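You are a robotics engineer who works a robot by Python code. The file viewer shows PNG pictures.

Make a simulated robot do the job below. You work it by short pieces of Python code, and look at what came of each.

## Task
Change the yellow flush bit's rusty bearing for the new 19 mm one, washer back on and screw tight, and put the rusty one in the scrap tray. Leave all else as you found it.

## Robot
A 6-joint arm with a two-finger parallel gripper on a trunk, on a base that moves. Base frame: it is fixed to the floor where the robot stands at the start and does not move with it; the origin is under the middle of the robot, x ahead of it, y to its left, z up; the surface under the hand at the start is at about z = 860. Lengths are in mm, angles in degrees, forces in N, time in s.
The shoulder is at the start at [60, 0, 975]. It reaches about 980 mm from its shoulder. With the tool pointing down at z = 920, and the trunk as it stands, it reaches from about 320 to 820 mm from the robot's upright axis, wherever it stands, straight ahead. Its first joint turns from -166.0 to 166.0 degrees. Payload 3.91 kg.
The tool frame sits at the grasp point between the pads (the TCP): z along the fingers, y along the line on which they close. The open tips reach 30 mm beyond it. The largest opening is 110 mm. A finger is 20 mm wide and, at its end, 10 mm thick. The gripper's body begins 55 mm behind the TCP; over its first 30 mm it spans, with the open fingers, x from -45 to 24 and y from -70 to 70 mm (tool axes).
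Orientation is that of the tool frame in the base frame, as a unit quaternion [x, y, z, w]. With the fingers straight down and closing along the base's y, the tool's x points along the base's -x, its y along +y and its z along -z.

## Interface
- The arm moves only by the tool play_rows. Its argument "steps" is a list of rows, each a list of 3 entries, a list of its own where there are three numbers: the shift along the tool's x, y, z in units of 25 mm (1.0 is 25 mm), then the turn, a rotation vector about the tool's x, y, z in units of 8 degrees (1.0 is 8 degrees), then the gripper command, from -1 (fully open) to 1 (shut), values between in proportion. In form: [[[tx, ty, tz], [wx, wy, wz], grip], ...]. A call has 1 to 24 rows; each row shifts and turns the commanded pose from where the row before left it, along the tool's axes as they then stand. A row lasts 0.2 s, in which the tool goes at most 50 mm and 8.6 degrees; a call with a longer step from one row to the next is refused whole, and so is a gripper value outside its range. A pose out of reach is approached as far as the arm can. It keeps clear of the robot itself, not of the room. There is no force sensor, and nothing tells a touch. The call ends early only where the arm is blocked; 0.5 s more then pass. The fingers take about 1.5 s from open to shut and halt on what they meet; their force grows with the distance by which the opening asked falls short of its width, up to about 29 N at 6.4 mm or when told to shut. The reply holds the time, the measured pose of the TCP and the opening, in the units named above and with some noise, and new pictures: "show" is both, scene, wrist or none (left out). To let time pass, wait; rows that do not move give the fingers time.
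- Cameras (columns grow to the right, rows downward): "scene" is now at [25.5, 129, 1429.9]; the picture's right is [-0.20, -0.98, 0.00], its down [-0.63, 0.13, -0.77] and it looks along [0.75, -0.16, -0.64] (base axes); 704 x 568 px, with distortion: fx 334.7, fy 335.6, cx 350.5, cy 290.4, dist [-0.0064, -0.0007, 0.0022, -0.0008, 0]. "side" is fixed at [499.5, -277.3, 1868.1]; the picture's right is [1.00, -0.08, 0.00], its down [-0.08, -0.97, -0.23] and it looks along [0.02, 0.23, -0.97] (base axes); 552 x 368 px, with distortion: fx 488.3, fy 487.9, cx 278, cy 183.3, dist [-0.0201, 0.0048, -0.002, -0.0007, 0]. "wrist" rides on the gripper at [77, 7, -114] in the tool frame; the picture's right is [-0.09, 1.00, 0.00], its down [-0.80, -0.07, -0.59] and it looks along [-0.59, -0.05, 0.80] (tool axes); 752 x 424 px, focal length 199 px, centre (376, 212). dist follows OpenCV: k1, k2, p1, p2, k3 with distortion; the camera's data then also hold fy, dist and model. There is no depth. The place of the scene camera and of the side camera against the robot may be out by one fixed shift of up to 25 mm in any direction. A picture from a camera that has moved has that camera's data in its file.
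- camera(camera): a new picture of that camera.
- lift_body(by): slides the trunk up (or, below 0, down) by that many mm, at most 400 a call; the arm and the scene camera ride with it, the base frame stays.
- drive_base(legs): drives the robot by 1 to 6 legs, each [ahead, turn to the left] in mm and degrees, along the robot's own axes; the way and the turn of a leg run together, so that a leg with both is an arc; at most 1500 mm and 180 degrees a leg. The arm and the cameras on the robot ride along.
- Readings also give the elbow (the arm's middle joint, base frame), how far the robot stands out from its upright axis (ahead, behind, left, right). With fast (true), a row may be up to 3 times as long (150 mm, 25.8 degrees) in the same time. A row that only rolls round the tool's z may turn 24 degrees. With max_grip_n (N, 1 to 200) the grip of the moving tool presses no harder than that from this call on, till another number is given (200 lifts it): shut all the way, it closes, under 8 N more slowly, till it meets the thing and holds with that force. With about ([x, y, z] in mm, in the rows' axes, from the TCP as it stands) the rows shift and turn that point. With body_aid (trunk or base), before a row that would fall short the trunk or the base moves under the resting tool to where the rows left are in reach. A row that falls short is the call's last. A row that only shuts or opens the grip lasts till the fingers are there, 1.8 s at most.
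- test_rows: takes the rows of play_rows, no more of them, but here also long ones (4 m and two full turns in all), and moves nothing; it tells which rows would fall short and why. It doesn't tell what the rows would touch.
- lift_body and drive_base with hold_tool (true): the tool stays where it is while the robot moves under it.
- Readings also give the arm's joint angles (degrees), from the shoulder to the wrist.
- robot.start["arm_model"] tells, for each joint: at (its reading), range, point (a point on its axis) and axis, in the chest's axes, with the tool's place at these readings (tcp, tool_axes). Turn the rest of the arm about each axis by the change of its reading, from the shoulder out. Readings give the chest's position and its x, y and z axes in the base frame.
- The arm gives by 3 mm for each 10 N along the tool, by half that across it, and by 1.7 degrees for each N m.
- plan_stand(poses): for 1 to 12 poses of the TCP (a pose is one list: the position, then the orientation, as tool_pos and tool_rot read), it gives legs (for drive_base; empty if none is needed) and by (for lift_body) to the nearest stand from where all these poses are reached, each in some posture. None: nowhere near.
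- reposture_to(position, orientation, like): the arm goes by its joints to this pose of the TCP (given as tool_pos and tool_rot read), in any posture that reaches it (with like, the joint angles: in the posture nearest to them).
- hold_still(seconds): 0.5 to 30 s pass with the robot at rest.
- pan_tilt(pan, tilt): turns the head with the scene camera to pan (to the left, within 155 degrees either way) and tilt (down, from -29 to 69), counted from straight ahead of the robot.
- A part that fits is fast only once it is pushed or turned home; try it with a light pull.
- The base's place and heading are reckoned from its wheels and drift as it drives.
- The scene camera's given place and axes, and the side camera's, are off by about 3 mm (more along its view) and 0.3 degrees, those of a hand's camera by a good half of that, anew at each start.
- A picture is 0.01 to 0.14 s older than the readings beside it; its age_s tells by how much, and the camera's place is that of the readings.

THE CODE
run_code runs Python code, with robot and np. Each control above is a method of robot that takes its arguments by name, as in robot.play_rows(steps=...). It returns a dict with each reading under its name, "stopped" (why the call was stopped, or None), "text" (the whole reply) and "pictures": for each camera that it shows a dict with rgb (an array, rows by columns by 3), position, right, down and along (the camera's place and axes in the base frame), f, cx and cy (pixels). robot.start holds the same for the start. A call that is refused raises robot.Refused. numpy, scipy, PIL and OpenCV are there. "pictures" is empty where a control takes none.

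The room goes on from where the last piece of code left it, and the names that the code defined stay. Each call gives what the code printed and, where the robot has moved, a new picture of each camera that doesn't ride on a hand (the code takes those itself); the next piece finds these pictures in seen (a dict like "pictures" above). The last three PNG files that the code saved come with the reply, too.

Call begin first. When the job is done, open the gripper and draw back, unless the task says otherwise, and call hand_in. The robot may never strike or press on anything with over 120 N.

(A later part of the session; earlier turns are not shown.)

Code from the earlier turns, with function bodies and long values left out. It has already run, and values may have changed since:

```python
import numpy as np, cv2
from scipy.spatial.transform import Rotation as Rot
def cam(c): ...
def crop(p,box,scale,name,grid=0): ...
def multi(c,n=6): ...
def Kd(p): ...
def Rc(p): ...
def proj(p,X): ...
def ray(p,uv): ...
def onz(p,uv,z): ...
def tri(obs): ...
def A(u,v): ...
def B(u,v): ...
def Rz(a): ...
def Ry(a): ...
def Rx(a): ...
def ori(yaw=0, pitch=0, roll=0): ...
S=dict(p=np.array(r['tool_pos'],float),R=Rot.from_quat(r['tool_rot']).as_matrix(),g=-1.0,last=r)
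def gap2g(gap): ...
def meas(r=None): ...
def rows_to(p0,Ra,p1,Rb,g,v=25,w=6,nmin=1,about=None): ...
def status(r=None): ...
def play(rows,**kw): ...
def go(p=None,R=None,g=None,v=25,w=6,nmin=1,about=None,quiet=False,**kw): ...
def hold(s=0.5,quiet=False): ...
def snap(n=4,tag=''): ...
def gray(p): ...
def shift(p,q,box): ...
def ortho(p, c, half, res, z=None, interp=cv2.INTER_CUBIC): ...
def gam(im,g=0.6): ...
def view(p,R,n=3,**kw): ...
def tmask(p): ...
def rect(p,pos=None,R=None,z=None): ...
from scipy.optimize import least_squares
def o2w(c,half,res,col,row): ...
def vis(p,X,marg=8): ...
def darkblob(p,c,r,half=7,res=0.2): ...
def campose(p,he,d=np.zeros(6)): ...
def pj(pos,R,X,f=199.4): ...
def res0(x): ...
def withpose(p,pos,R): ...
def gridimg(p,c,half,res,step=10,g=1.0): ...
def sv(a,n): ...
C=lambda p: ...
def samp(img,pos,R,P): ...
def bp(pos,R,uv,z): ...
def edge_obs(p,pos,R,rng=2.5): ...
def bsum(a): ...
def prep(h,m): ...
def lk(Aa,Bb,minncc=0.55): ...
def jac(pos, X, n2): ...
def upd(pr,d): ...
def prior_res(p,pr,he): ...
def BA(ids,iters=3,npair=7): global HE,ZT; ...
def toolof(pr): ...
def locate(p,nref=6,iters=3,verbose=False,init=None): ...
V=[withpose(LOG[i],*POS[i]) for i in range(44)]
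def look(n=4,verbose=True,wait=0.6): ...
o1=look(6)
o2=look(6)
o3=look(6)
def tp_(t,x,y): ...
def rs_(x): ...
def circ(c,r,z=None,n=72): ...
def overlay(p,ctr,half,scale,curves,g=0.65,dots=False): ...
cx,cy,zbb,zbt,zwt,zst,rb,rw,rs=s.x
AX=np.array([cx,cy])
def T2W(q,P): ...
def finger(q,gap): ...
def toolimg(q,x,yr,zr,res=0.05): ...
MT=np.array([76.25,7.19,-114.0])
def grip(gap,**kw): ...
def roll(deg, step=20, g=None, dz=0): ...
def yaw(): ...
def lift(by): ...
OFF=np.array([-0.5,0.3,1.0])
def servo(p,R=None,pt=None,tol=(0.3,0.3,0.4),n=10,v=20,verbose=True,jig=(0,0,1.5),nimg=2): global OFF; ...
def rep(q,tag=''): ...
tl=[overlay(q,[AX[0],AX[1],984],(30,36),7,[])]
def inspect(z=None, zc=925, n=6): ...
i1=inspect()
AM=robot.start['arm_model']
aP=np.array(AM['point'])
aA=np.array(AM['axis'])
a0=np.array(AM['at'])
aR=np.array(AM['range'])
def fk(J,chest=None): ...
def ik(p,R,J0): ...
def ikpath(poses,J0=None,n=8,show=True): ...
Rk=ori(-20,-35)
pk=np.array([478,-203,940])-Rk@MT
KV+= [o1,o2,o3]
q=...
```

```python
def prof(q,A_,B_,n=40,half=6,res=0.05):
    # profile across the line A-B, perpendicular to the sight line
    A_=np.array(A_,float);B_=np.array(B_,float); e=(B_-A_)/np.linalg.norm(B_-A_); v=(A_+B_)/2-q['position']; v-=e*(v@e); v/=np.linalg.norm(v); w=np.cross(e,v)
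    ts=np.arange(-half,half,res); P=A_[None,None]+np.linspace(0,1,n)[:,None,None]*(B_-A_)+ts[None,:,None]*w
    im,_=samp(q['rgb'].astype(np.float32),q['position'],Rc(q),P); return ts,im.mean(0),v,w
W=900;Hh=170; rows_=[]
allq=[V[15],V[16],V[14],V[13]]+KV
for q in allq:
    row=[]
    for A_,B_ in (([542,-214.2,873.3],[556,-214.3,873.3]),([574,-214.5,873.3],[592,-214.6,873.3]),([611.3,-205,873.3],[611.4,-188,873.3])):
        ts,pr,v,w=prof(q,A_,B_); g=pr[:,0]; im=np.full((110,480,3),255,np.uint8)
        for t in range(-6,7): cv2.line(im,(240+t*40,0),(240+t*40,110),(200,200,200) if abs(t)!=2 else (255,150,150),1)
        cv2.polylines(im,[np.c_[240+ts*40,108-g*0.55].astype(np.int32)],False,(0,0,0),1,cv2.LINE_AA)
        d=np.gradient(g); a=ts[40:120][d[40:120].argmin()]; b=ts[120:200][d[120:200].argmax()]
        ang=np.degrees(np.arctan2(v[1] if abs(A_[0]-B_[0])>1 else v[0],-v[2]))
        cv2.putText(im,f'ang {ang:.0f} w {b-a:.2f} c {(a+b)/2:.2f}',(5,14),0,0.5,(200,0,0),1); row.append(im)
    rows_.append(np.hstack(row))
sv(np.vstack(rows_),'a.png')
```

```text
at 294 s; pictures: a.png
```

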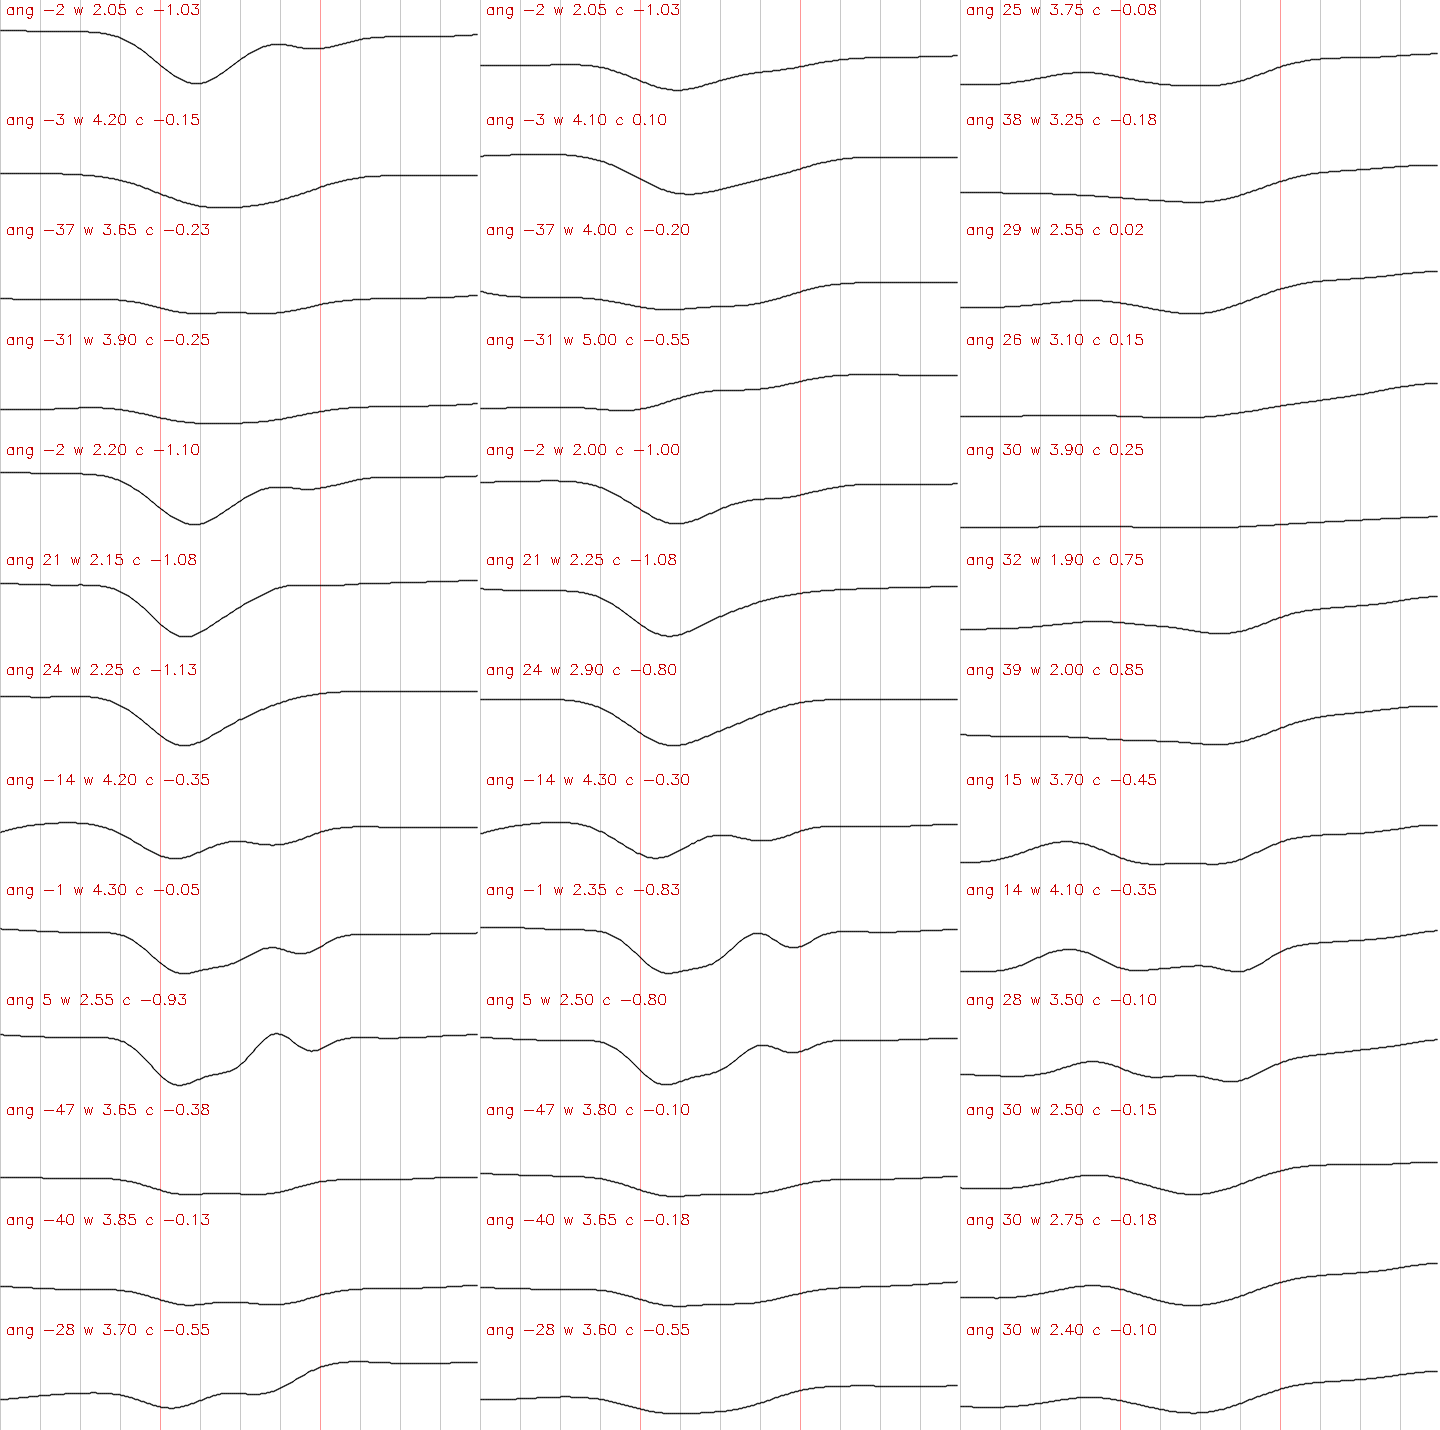

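```python
K0=np.array([611.3,-214.7,873.1]); eL=np.array([519.5,-214.1,873.1])-K0; eL/=np.linalg.norm(eL); eS=np.array([eL[1],-eL[0],0.]); print(eL,eS)
RK0=np.c_[eL,eS,np.cross(eL,eS)]   # key frame: x along long arm to free end, y along short arm
LS=32.5
def keypose(phi,tipz,c=None):
    c=AX if c is None else c
    a=np.array([np.cos(np.radians(phi)),np.sin(np.radians(phi)),0]); b=np.array([0,0,-1.])
    return np.array([c[0],c[1],tipz+LS]),np.c_[a,b,np.cross(a,b)]
def graspof(yaw_,L=50,d=4,rho=30):
    R=Rz(-0.38)@Rx(rho)@ori(yaw_); p=K0+eL*L-R@np.array([0,0.4,30-d])
    return p,R,(R.T@(K0-p),R.T@RK0)
def toolfor(Kp,KR,G):
    R=KR@G[1].T; return Kp-R@G[0],R
for yw in (0,-180):
    p,R,G=graspof(yw); print('yaw',yw,G[0].round(1))
    J=ikpath([([560,-300,1040],ori(-60)),([560,-280,1040],ori(yw*0.999)),(p+[0,0,130],R),(p,R),(p+[0,0,200],R)]+[toolfor(*keypose(ph,tz),G) for ph,tz in ((180,1050),(180,982))])
    ikpath([toolfor(*keypose(ph,982),G) for ph in (150,120,90)],J)
    ikpath([toolfor(*keypose(ph,982),G) for ph in (210,240,270,300,330,360)],J)
```

```text
[-0.99997864  0.00653581  0.        ] [0.00653581 0.99997864 0.        ]
yaw 0 [-50.    0.4  26. ]
[ 560. -300. 1040.] J [31. 27.  0. 79. -0. 73. 29.] min|J6| 59 maxstep 2  wrist [ 560. -300. 1245.] elbow [ 247. -112. 1315.]
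[ 560. -280. 1040.] J [ 29.  26.   0.  82.  -0.  72. -29.] min|J6| 72 maxstep 7  wrist [ 560. -280. 1245.] elbow [ 243. -102. 1321.]
[ 561. -228. 1025.] J [ 34.  31.   0.  80.  25.  87. -38.] min|J6| 74 maxstep 3  wrist [ 561. -330. 1203.] elbow [ 261. -132. 1300.]
[ 561. -228.  895.] J [ 34.  39.   0.  88.  26.  72. -45.] min|J6| 72 maxstep 2  wrist [ 561. -330. 1073.] elbow [ 295. -154. 1265.]
[ 561. -228. 1095.] J [ 34.  29.   0.  72.  25.  96. -34.] min|J6| 75 maxstep 3  wrist [ 561. -330. 1273.] elbow [ 252. -126. 1308.]
[ 478.  -67. 1096.] J [-15.   9.   0. 114. -57.  85.  35.] min|J6| 70 maxstep 12  wrist [ 478.  111. 1198.] elbow [ 157.   26. 1367.]
[ 478.  -67. 1028.] J [-15.  14.   0. 119. -58.  80.  44.] min|J6| 80 maxstep 1  wrist [ 478.  111. 1130.] elbow [ 192.   35. 1356.]
[ 496.  -45. 1028.] J [-12.  27.   0.  99. -41. 100.  52.] min|J6| 82 maxstep 3  wrist [ 584.  109. 1130.] elbow [ 270.   44. 1318.]
[ 522.  -35. 1028.] J [ -5.  37.   0.  81. -24. 117.  65.] min|J6| 102 maxstep 2 LIMIT wrist [ 676.   54. 1130.] elbow [ 333.   24. 1272.]
[ 550.  -39. 1028.] J [  3.  45.   0.  67.  -4. 128.  86.] min|J6| 119 maxstep 3 LIMIT wrist [ 728.  -39. 1130.] elbow [ 371.  -18. 1233.]
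[ 473.  -95. 1028.] J [-10.   2.   0. 136. -81.  56.  39.] min|J6| 56 maxstep 3  wrist [ 384.   59. 1130.] elbow [ 110.   10. 1376.]
[ 483. -121. 1028.] J [   7.   -6.    0.  144. -127.   25.   52.] min|J6| 25 maxstep 10  wrist [ 330.  -32. 1130.] elbow [  55.    1. 1379.]
[ 505. -139. 1028.] J [  28.   -2.    0.  140. -240.   28.  132.] min|J6| 18 maxstep 18 LIMIT wrist [ 328. -139. 1130.] elbow [  83.  -11. 1379.]
[ 533. -143. 1028.] J [  36.   10.    0.  125. -278.   53.  144.] min|J6| 31 maxstep 7 LIMIT wrist [ 380. -232. 1130.] elbow [ 147.  -62. 1365.]
[ 560. -133. 1028.] J [  35.   23.    0.  106. -297.   75.  143.] min|J6| 56 maxstep 3 LIMIT wrist [ 471. -287. 1130.] elbow [ 215. -108. 1332.]
[ 578. -111. 1028.] J [  29.   34.    0.   87. -311.   96.  139.] min|J6| 78 maxstep 3 LIMIT wrist [ 578. -289. 1130.] elbow [ 284. -124. 1288.]
yaw -180 [50.   0.4 26. ]
[ 560. -300. 1040.] J [31. 27.  0. 79. -0. 73. 29.] min|J6| 59 maxstep 2  wrist [ 560. -300. 1245.] elbow [ 247. -112. 1315.]
[ 560. -280. 1040.] J [ 29.  26.   0.  82.  -0.  72. 150.] min|J6| 72 maxstep 15  wrist [ 560. -280. 1245.] elbow [ 243. -102. 1321.]
[ 561. -227. 1026.] J [ 33.  31.   0.  80.  25.  87. 142.] min|J6| 74 maxstep 3  wrist [ 561. -330. 1203.] elbow [ 261. -131. 1300.]
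[ 561. -227.  896.] J [ 33.  39.   0.  88.  26.  72. 135.] min|J6| 72 maxstep 2  wrist [ 561. -330. 1073.] elbow [ 295. -154. 1265.]
[ 561. -227. 1096.] J [ 33.  29.   0.  72.  25.  96. 146.] min|J6| 75 maxstep 3  wrist [ 561. -330. 1273.] elbow [ 252. -125. 1308.]
[ 478.  -66. 1095.] J [-15.   9.   0. 114. -57.  85. 215.] min|J6| 70 maxstep 12 LIMIT wrist [ 478.  111. 1198.] elbow [ 158.   26. 1367.]
[ 478.  -66. 1027.] J [-15.  14.   0. 119. -58.  80. 224.] min|J6| 80 maxstep 1 LIMIT wrist [ 478.  111. 1130.] elbow [ 192.   36. 1356.]
[ 496.  -44. 1027.] J [-12.  27.   0.  99. -41. 100. 232.] min|J6| 82 maxstep 3 LIMIT wrist [ 584.  109. 1130.] elbow [ 270.   44. 1318.]
[ 522.  -34. 1027.] J [ -5.  38.   0.  81. -24. 117. 245.] min|J6| 102 maxstep 2 LIMIT wrist [ 676.   54. 1130.] elbow [ 334.   25. 1272.]
[ 550.  -39. 1027.] J [  3.  45.   0.  67.  -4. 128. 266.] min|J6| 119 maxstep 3 LIMIT wrist [ 728.  -39. 1130.] elbow [ 371.  -18. 1232.]
[ 473.  -94. 1027.] J [-10.   2.   0. 136. -81.  56. 219.] min|J6| 56 maxstep 3 LIMIT wrist [ 384.   59. 1130.] elbow [ 110.   10. 1376.]
[ 483. -121. 1027.] J [   7.   -6.    0.  144. -127.   25.  232.] min|J6| 25 maxstep 10 LIMIT wrist [ 329.  -32. 1130.] elbow [  56.    1. 1379.]
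[ 505. -139. 1027.] J [  28.   -2.    0.  140. -240.   28.  312.] min|J6| 18 maxstep 18 LIMIT wrist [ 327. -139. 1130.] elbow [  83.  -11. 1379.]
[ 533. -144. 1027.] J [  36.   10.    0.  125. -278.   53.  324.] min|J6| 31 maxstep 7 LIMIT wrist [ 379. -232. 1130.] elbow [ 147.  -62. 1365.]
[ 560. -134. 1027.] J [  35.   23.    0.  106. -297.   75.  323.] min|J6| 56 maxstep 3 LIMIT wrist [ 471. -287. 1130.] elbow [ 216. -108. 1332.]
[ 578. -112. 1027.] J [  29.   34.    0.   87. -311.   96.  319.] min|J6| 78 maxstep 3 LIMIT wrist [ 578. -289. 1130.] elbow [ 284. -124. 1287.]
at 294 s; pictures: none, as the robot has not moved
```

```python
K0[2]=872.9
FC=np.array([0,0.4,0])
def keycurve(Kp,KR):
    return [Kp+np.array([[92,0,0],[6,0,0],[1.8,1.8,0],[0,6,0],[0,LS,0]])@KR.T]
pg,Rg,G=graspof(180,L=48,d=3.5)
go([560,-290,1000],quiet=True); go([560,-280,1000],ori(-120),quiet=True); go([560,-270,1000],ori(-179.9),quiet=True)
grip(9)
go(pg-Rg[:,2]*60,Rg,quiet=True)
q=servo(pg-Rg[:,2]*9,Rg,v=10); rep(q); print(S['last']['joint angles'])
sv(overlay(q,K0+eL*45,(75,65),8,keycurve(K0,RK0)+finger(q,q['gap'])),'a.png'); crop(q,(0,0,752,424),2,'b.png')
```

```text
servo 7 err [ 0.14 -0.21  0.09] off [-1.44  1.53  1.18] rot [ 0.19 -0.23  0.18] sd [0.09 0.27 0.14] gap 8.8
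 tool [ 563.33 -232.    903.93] -cmd [-1.38  1.47  1.08] rot-cmd [ 0.19 -0.23  0.18] gap 8.8 t 313.0
[33.7, 38.9, 0.0, 86.4, 26.0, 74.0, 134.9]
at 313 s; pictures: scene, side, a.png, b.png
```

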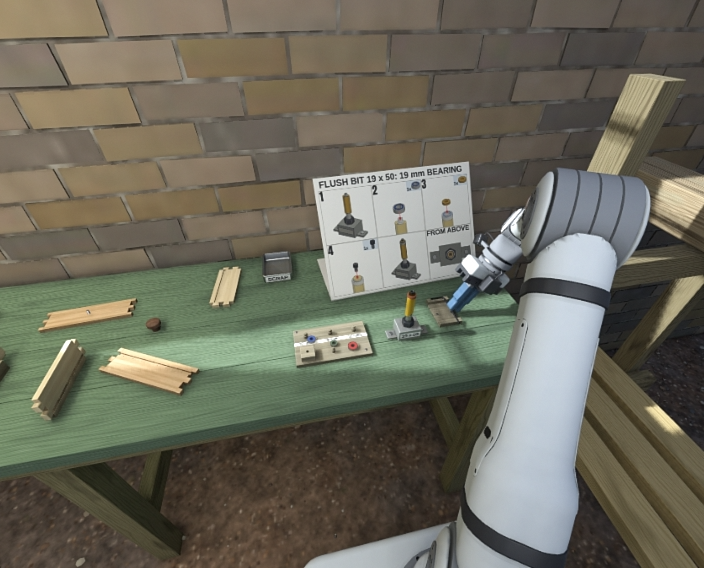

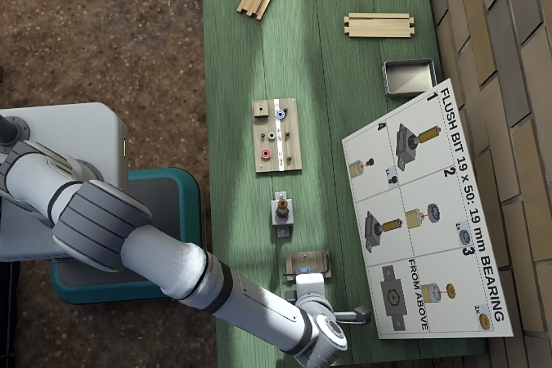

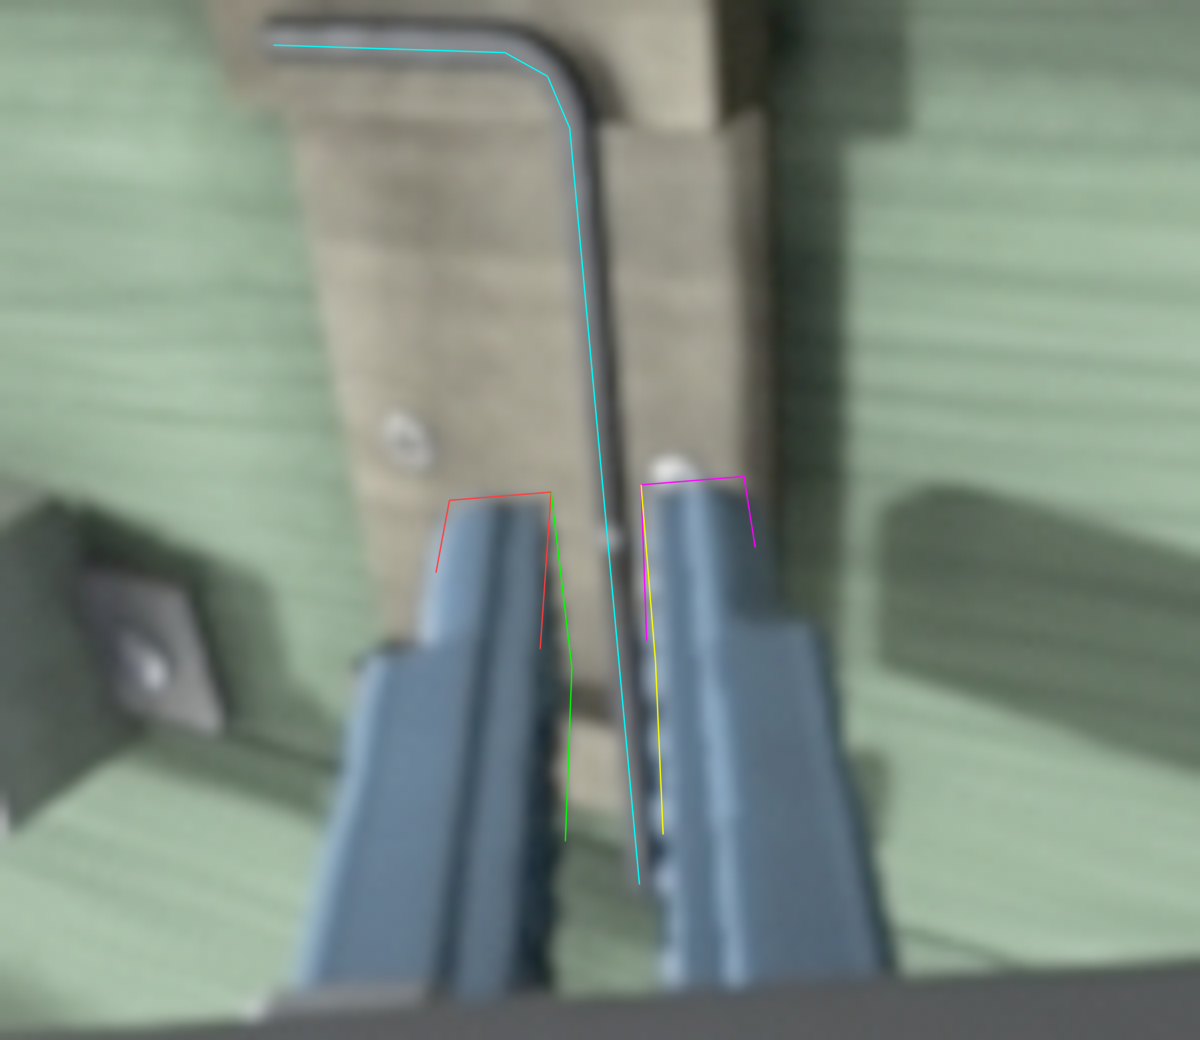

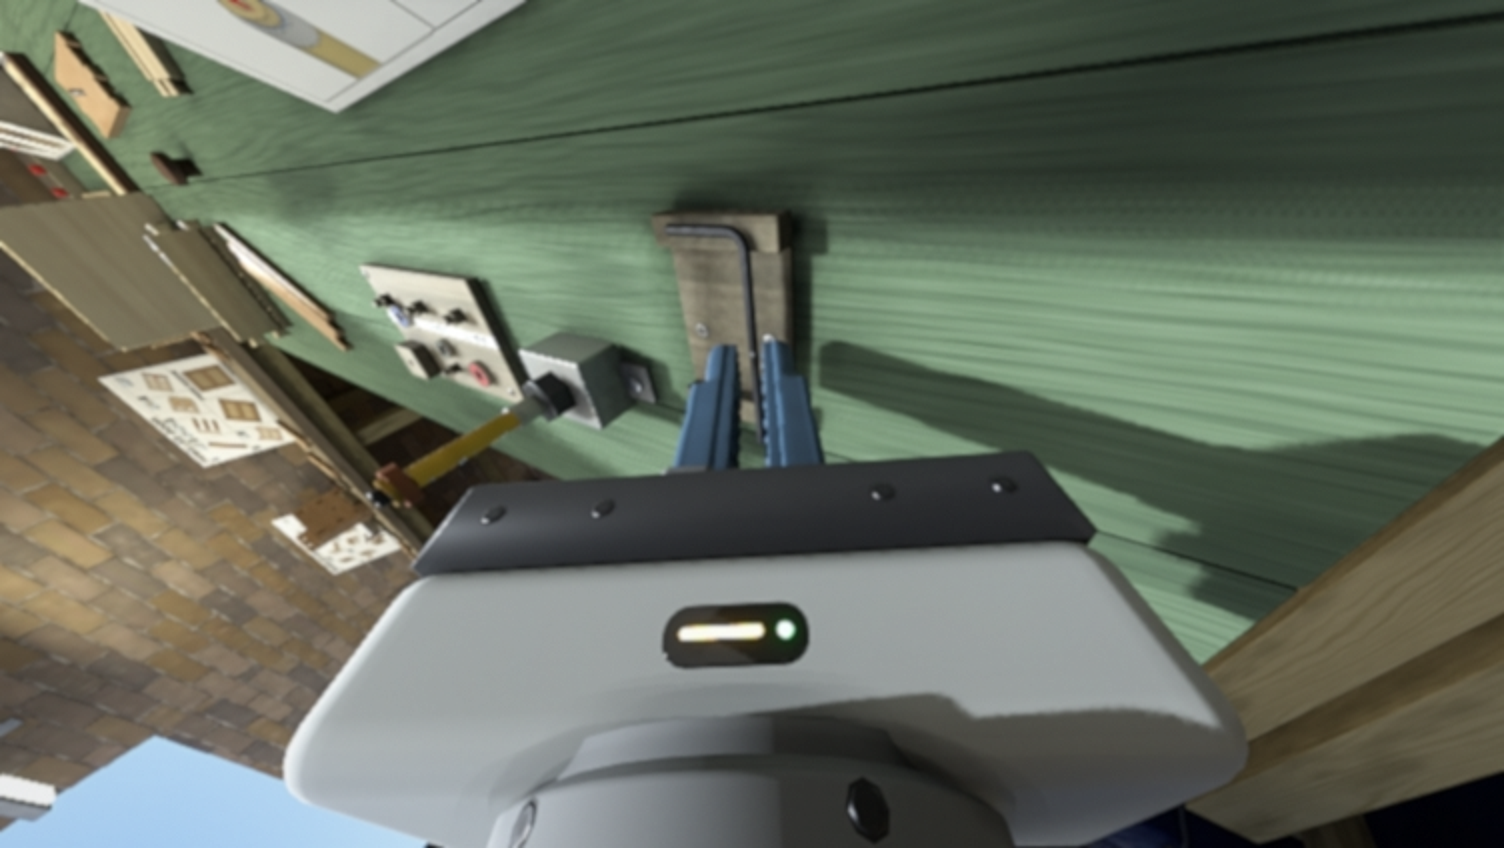

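```python
LS=33.0
go(pg-Rg[:,2]*3-OFF,quiet=True,v=4); q=look(2,False); rep(q); print(q['tR'].T@(K0+eL*48-q['tp']))
go(pg-OFF,quiet=True,v=3); qa=look(4,False); rep(qa); print('key axis in tool',qa['tR'].T@(K0+eL*48-qa['tp']))
print(grip(0)); qb=look(4,False); rep(qb); print('key axis in tool',qb['tR'].T@(K0+eL*48-qb['tp']))
go(S['p']+[0,0,12],quiet=True,v=4); qc=look(4,False); rep(qc)
Gk=(qb['tR'].T@(K0-qb['tp']),qb['tR'].T@RK0)
def heldkey(q,Gk): return q['tp']+q['tR']@Gk[0],q['tR']@Gk[1]
sv(np.hstack([overlay(q,T2W(q,[22,-8,30])[0],(40,62),7,keycurve(*heldkey(q,Gk)) if i else keycurve(K0,RK0)) for i,q in enumerate((qa,qb,qc))]),'a.png')
```

```text
tool [ 564.06 -228.47  898.29] -cmd [-0.59  1.85  0.82] rot-cmd [ 0.21 -0.15  0.18] gap 8.8 t 314.4
[-0.87362672  0.61245227 29.025176  ]
 tool [ 564.51 -227.68  895.56] -cmd [-0.14  1.14  0.69] rot-cmd [ 0.2  -0.2   0.19] gap 8.8 t 315.6
key axis in tool [-1.33538686 -0.08567398 26.26939859]
3.3
 tool [ 564.69 -227.62  895.38] -cmd [0.04 1.19 0.51] rot-cmd [ 0.21 -0.18  0.19] gap 3.3 t 316.9
key axis in tool [-1.50386703 -0.12608125 26.08000445]
 tool [ 564.14 -226.94  908.17] -cmd [-0.52  1.87  1.3 ] rot-cmd [ 0.13 -0.12  0.2 ] gap 3.3 t 318.4
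at 318 s; pictures: scene, side, a.png
```

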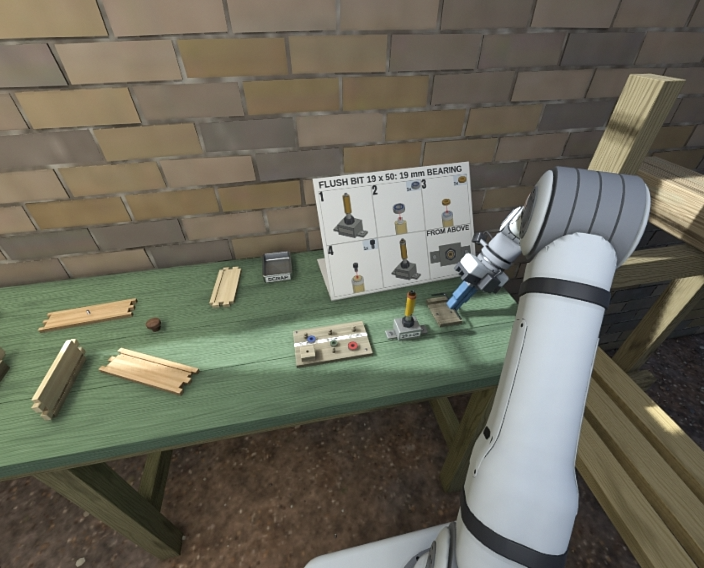

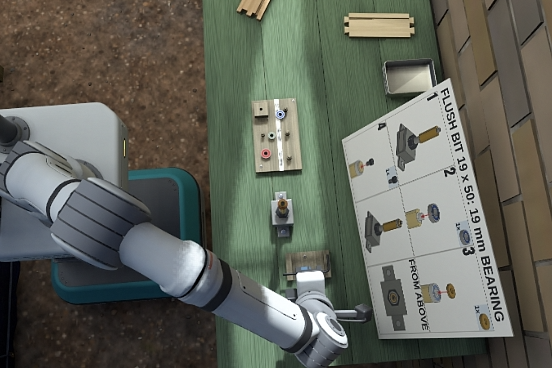

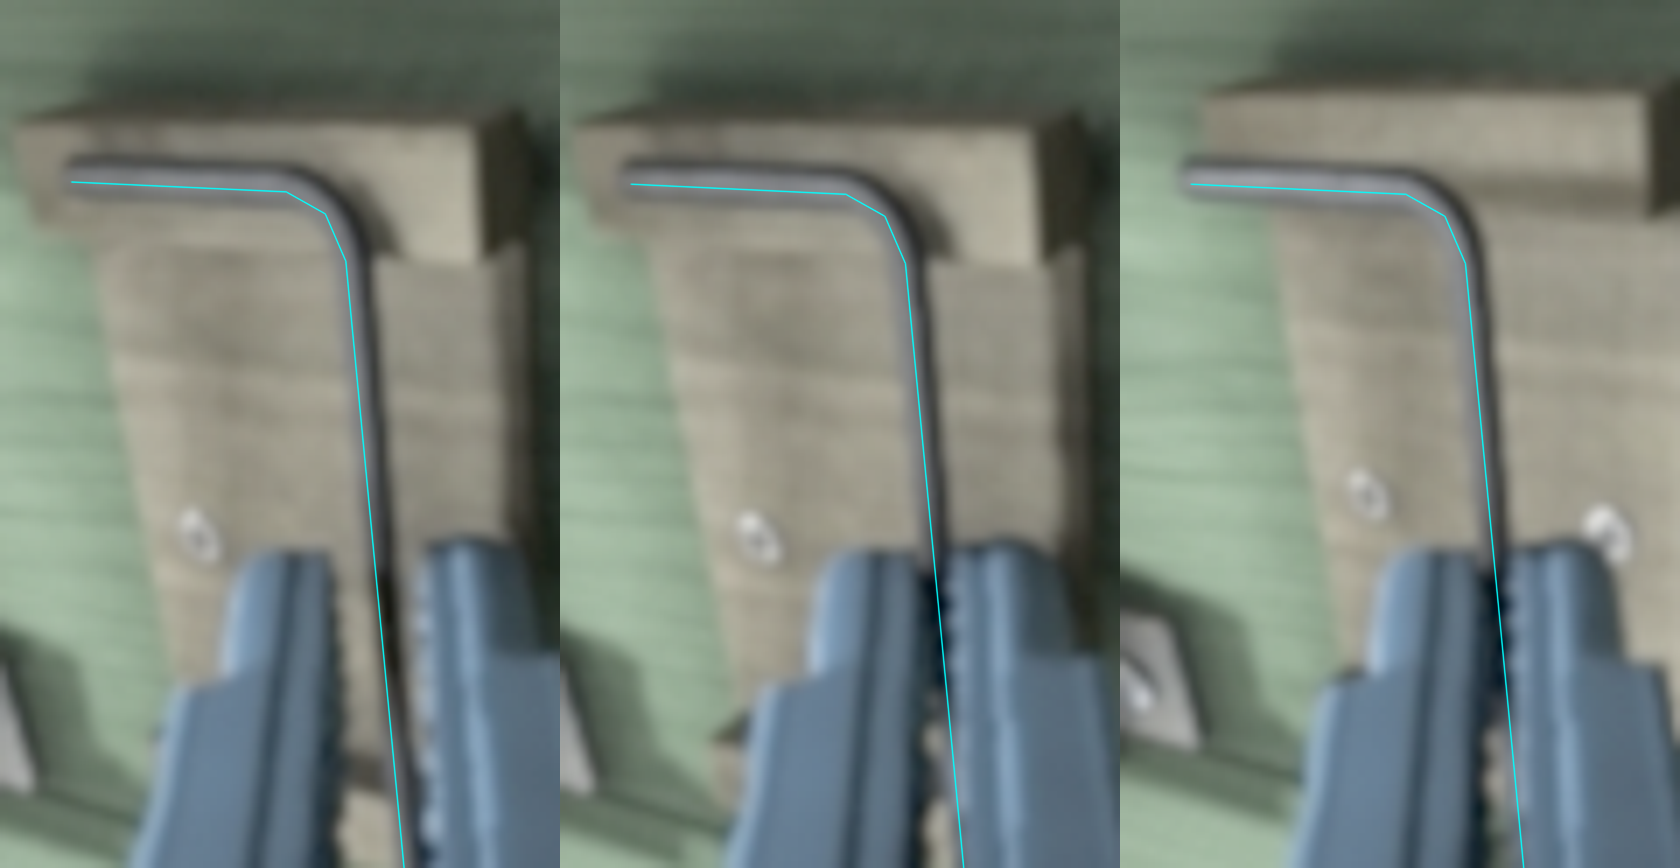

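```python
pb=qb['cp'].copy()
go(pb+[0,-6,5],quiet=True,v=4); go(pb+[0,-6,0.3],quiet=True,v=3); q=look(3,False); rep(q)
grip(8.5); q1=look(3,False); rep(q1)
go(S['p']+Rg[:,2]*2.8,quiet=True,v=3); q2=look(3,False); rep(q2)
K1=heldkey(q,Gk)[0]; K1[2]=K0[2]; print(K1, q2['tR'].T@(K1+eL*48-q2['tp']))
sv(np.hstack([overlay(o,T2W(o,[22,-8,30])[0],(40,62),7,keycurve(K1,RK0)) for o in (q,q1,q2)]),'a.png')
```

```text
tool [ 563.97 -232.51  897.22] -cmd [-0.69  2.31  2.05] rot-cmd [ 0.23 -0.14  0.18] gap 3.3 t 320.8
 tool [ 564.14 -232.53  896.99] -cmd [-0.51  2.29  1.82] rot-cmd [ 0.23 -0.13  0.18] gap 8.3 t 322.0
 tool [ 563.47 -232.25  894.75] -cmd [-1.2   1.16  2.  ] rot-cmd [ 0.24 -0.24  0.18] gap 8.3 t 323.1
[ 610.56288204 -219.58866136  872.9       ] [-1.03797413 -0.2082307  25.40557085]
at 323 s; pictures: scene, side, a.png
```

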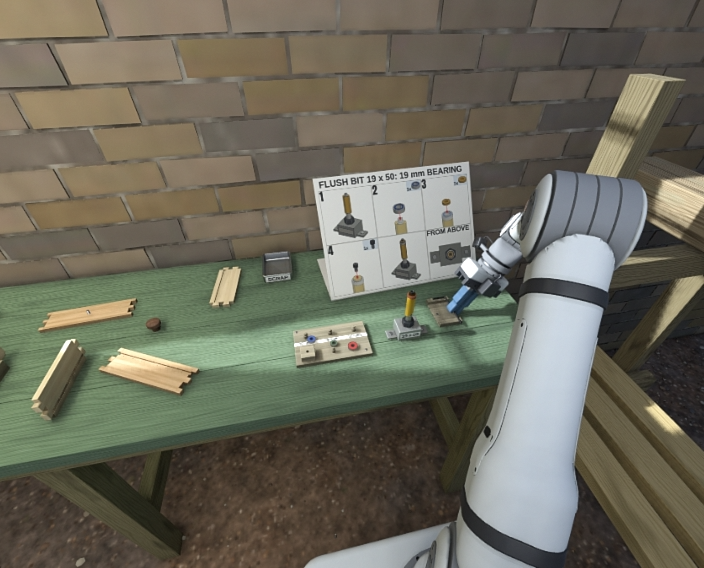

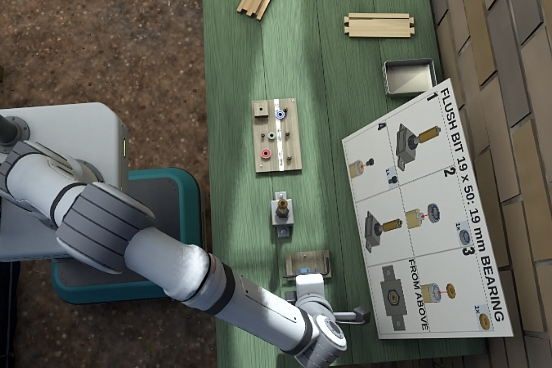

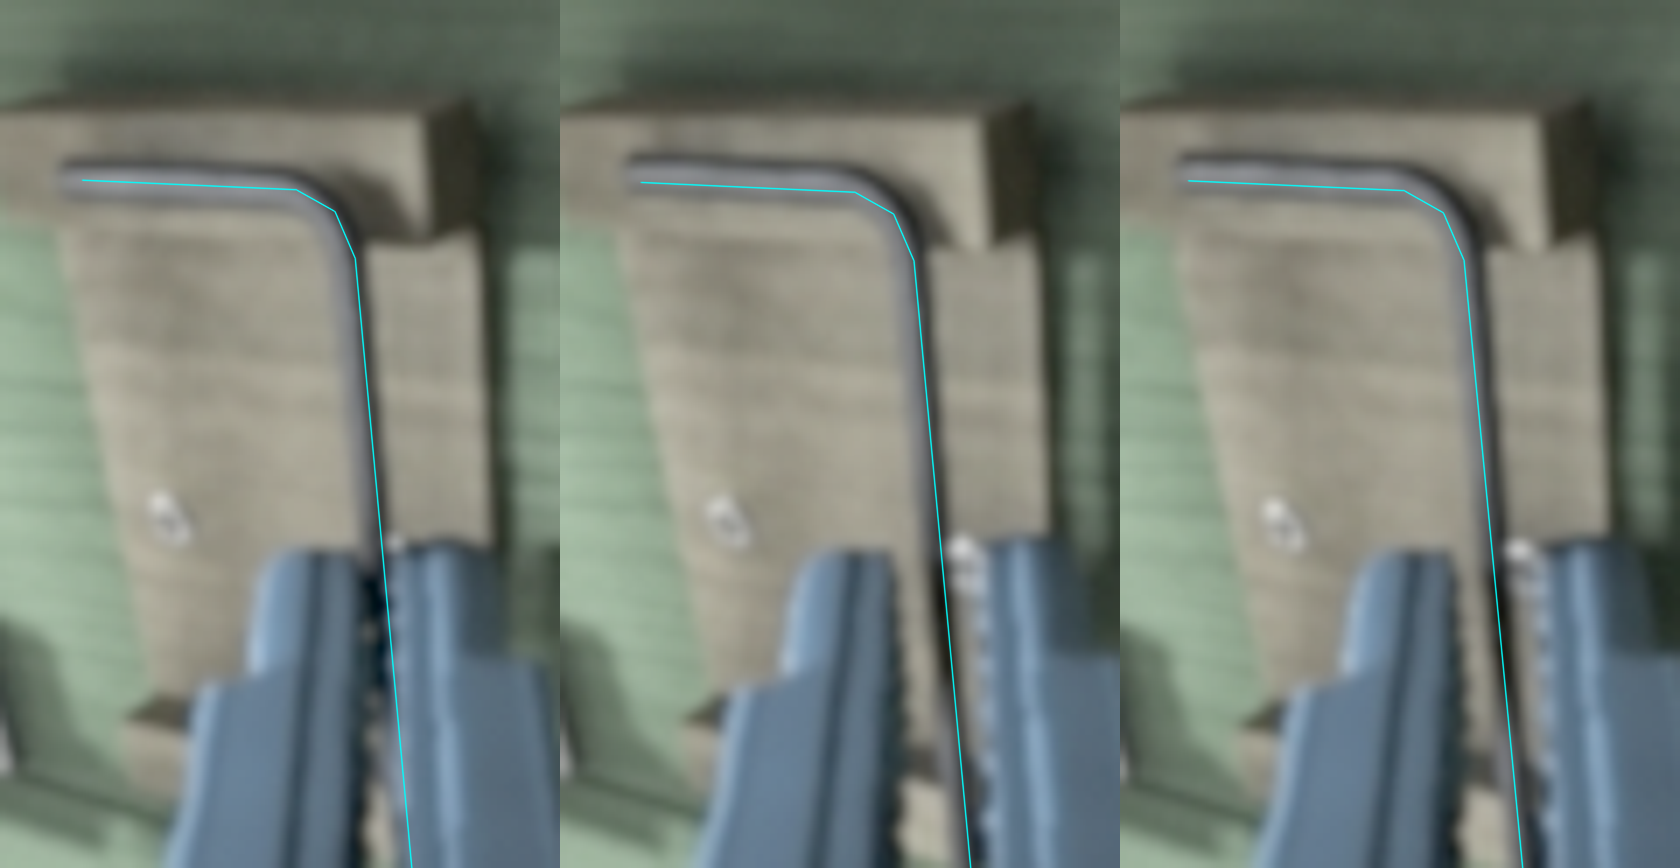

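```python
K1=K1+[0.3,0.5,0]
go(S['p']+Rg[:,2]*2.2,quiet=True,v=3); q2=look(3,False); rep(q2); print(q2['tR'].T@(K1+eL*48-q2['tp']))
print(grip(0)); qb=look(4,False); rep(qb); print('key axis in tool',qb['tR'].T@(K1+eL*48-qb['tp']))
go(S['p']+[0,0,15],quiet=True,v=4); qc=look(6,False); rep(qc)
Gk=(qb['tR'].T@(K1-qb['tp']),qb['tR'].T@RK0)
sv(np.hstack([overlay(q,T2W(q,[22,-8,30])[0],(40,62),7,keycurve(*heldkey(q,Gk)) if i else keycurve(K1,RK0)) for i,q in enumerate((q2,qb,qc))]),'a.png')
```

```text
tool [ 563.83 -231.25  894.01] -cmd [-0.84  1.07  3.17] rot-cmd [ 0.11 -0.04  0.2 ] gap 8.3 t 324.2
[-1.01929282 -0.20118854 24.51376276]
3.1
 tool [ 563.91 -231.5   893.82] -cmd [-0.76  0.82  2.98] rot-cmd [-0.06  0.05  0.14] gap 3.1 t 325.6
key axis in tool [-1.08680567 -0.57924929 24.4800627 ]
 tool [ 563.6  -230.45  907.09] -cmd [-1.07  1.87  1.25] rot-cmd [ 0.14 -0.16  0.21] gap 3.1 t 327.3
at 327 s; pictures: scene, side, a.png
```

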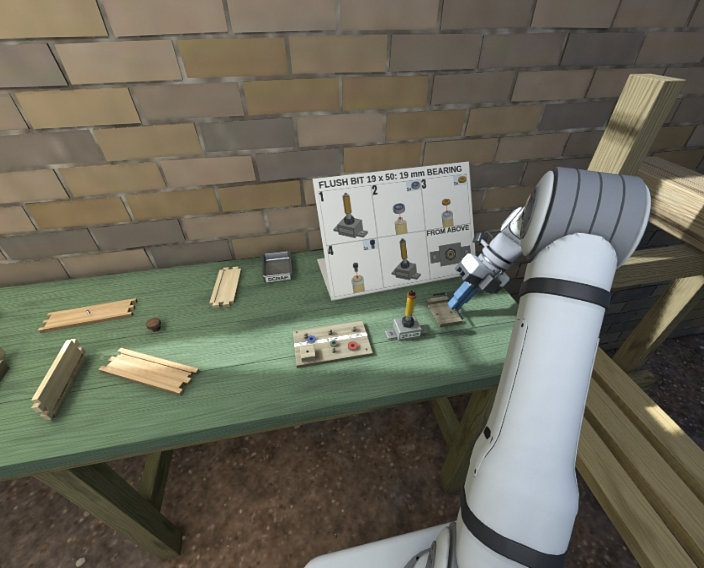

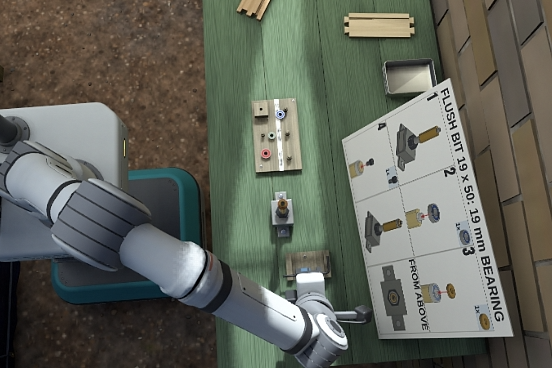

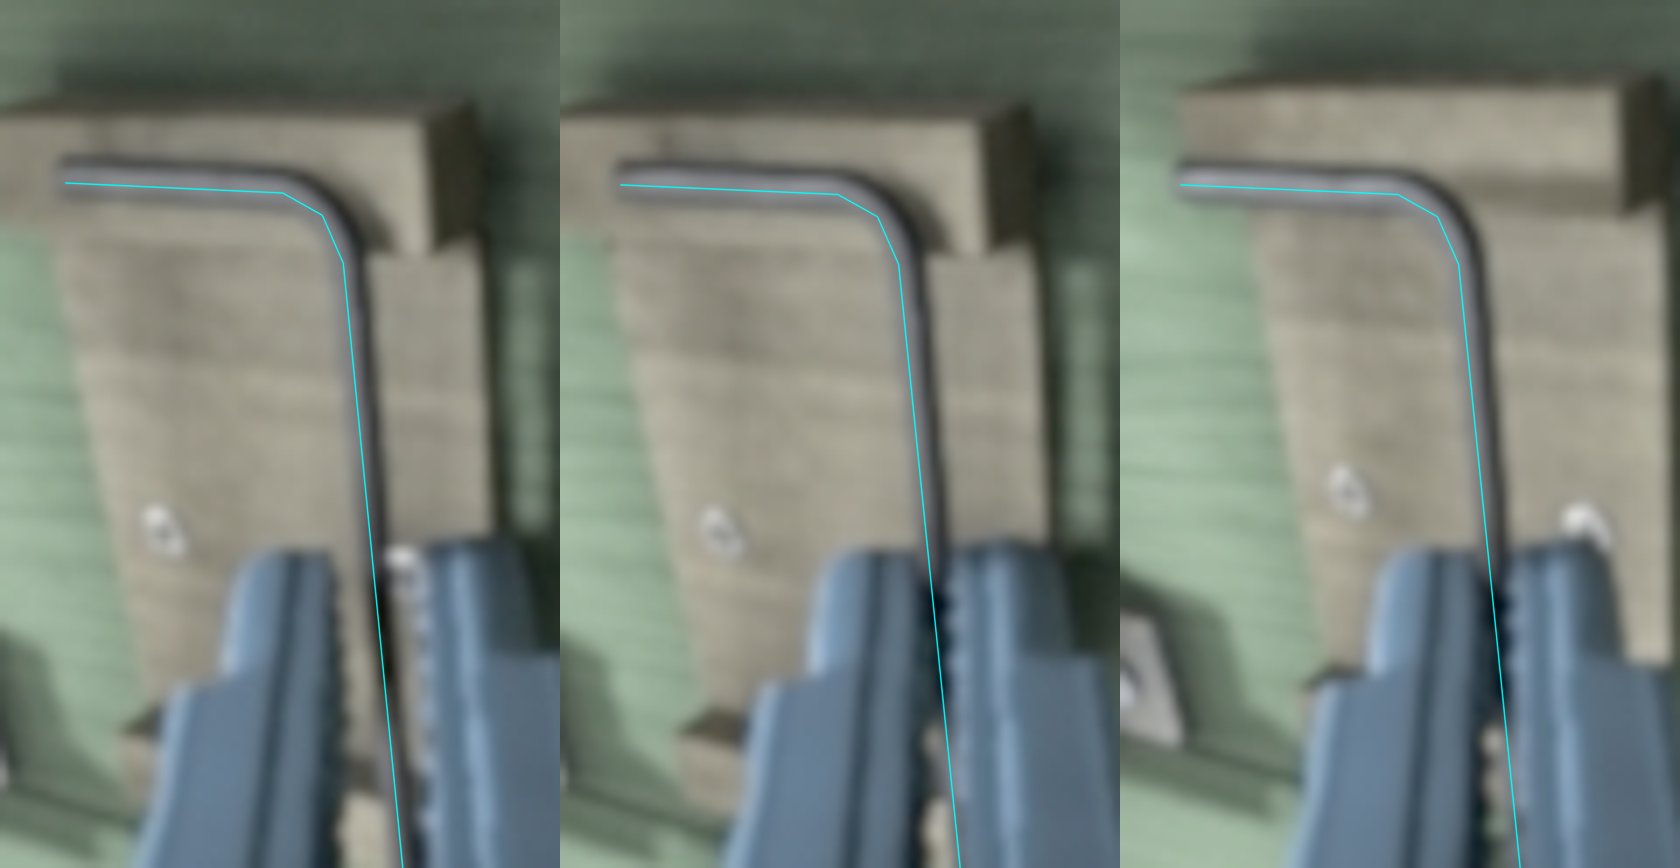

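```python
LS=32.3
Gk=(Gk[0]+[0.3,0.95,0.1],Gk[1]); print(Gk[0],Gk[1].round(3))
PUT=(qb['tp'].copy(),qb['cR'].copy(),Gk)
def tipt(): return Gk[0]+Gk[1][:,1]*LS
pc,Rc_=toolfor(*keypose(180,1030),Gk)
path=[(S['p']+[0,0,150],Rg),([520,-200,1090],ori(-179.9)),([500,-160,1090],ori(-90)),([490,-130,1090],ori(0)),([480,-100,1090],ori(90)),([480,-90,1090],Rz(-30)@Rx(-15)@ori(180)),(pc,Rc_)]
J=ikpath(path); ikpath([toolfor(*keypose(ph,982),Gk) for ph in (180,210,240)],J)
```

```text
[47.21305069  0.44846063 24.4920268 ] [[-1.     0.002  0.001]
 [-0.002 -0.867  0.499]
 [ 0.002  0.499  0.867]]
[ 565. -232. 1056.] J [ 34.  31.   0.  75.  25.  91. 143.] min|J6| 76 maxstep 2  wrist [ 564. -335. 1233.] elbow [ 260. -132. 1301.]
[ 520. -200. 1090.] J [ 24.  14.   0.  91.  -0.  75. 156.] min|J6| 75 maxstep 3  wrist [ 520. -200. 1295.] elbow [ 184.  -53. 1356.]
[ 500. -160. 1090.] J [20.  9.  0. 97. -0. 73. 70.] min|J6| 73 maxstep 11  wrist [ 500. -160. 1295.] elbow [ 157.  -35. 1366.]
[ 490. -130. 1090.] J [ 17.   7.   0. 101.  -0.  72. -17.] min|J6| 72 maxstep 11  wrist [ 490. -130. 1295.] elbow [ 142.  -24. 1370.]
[ 480. -100. 1090.] J [  13.    4.    0.  104.   -0.   72. -103.] min|J6| 72 maxstep 11  wrist [ 480. -100. 1295.] elbow [ 127.  -15. 1374.]
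[ 480.  -90. 1090.] J [   6.    7.    0.  102.  -14.   78. -152.] min|J6| 73 maxstep 6  wrist [ 507.  -44. 1288.] elbow [ 146.   -8. 1370.]
[ 481.  -67. 1074.] J [ -15.   11.    0.  115.  -58.   83. -142.] min|J6| 78 maxstep 6  wrist [ 481.  110. 1177.] elbow [ 170.   29. 1363.]
[ 481.  -67. 1026.] J [ -15.   15.    0.  118.  -58.   80. -136.] min|J6| 80 maxstep 1  wrist [ 481.  110. 1129.] elbow [ 195.   36. 1355.]
[ 476.  -94. 1026.] J [ -10.    2.    0.  135.  -81.   56. -141.] min|J6| 56 maxstep 3  wrist [ 388.   60. 1129.] elbow [ 114.   10. 1376.]
[ 485. -119. 1026.] J [   6.   -6.    0.  144. -127.   26. -128.] min|J6| 26 maxstep 9  wrist [ 332.  -30. 1129.] elbow [  59.    1. 1379.]
at 327 s; pictures: none, as the robot has not moved
```

```python
for p_,R_ in path: go(p_,R_,quiet=True,v=25,w=7)
status()
def keygo(phi,tipz,c=None,**kw):
    p,R=toolfor(*keypose(phi,tipz,c),Gk); return go(p-OFF,R,quiet=True,about=tipt(),**kw)
keygo(180,995,v=10)
q=look(6); print('tip',T2W(q,tipt()))
def stack(): return [circ(AX,rb,zbt),circ(AX,rw,zwt),circ(AX,rs,zst)]
def keyview(q,half=(45,55),sc=8): return overlay(q,T2W(q,tipt()+[-15,10,0])[0],half,sc,keycurve(*heldkey(q,Gk))+stack())
sv(keyview(q),'a.png'); crop(q,(0,0,752,424),2,'b.png')
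```

```text
t=343.8 pos=[ 479.9  -67.5 1076.8] err=[-0.61 -0.02  2.55] rerr=[-0.04 -0.06  0.4 ] gap=3.1 J=[-14.8, 10.6, 0.0, 114.8, -57.6, 83.5, -142.7] chest=977.5 stop=None
tool [ 481.14  -67.45 1040.05] -cmd [-0.8   1.56  1.98] -meas [-1.3  1.5 -1.1] rot-cmd [0.22 0.02 0.2 ] sd [0.12 0.13 0.1 ] n 689 14 gap 3.1
tip [[528.36522418 -88.60327489 995.70149744]]
at 346 s; pictures: scene, side, a.png, b.png
```

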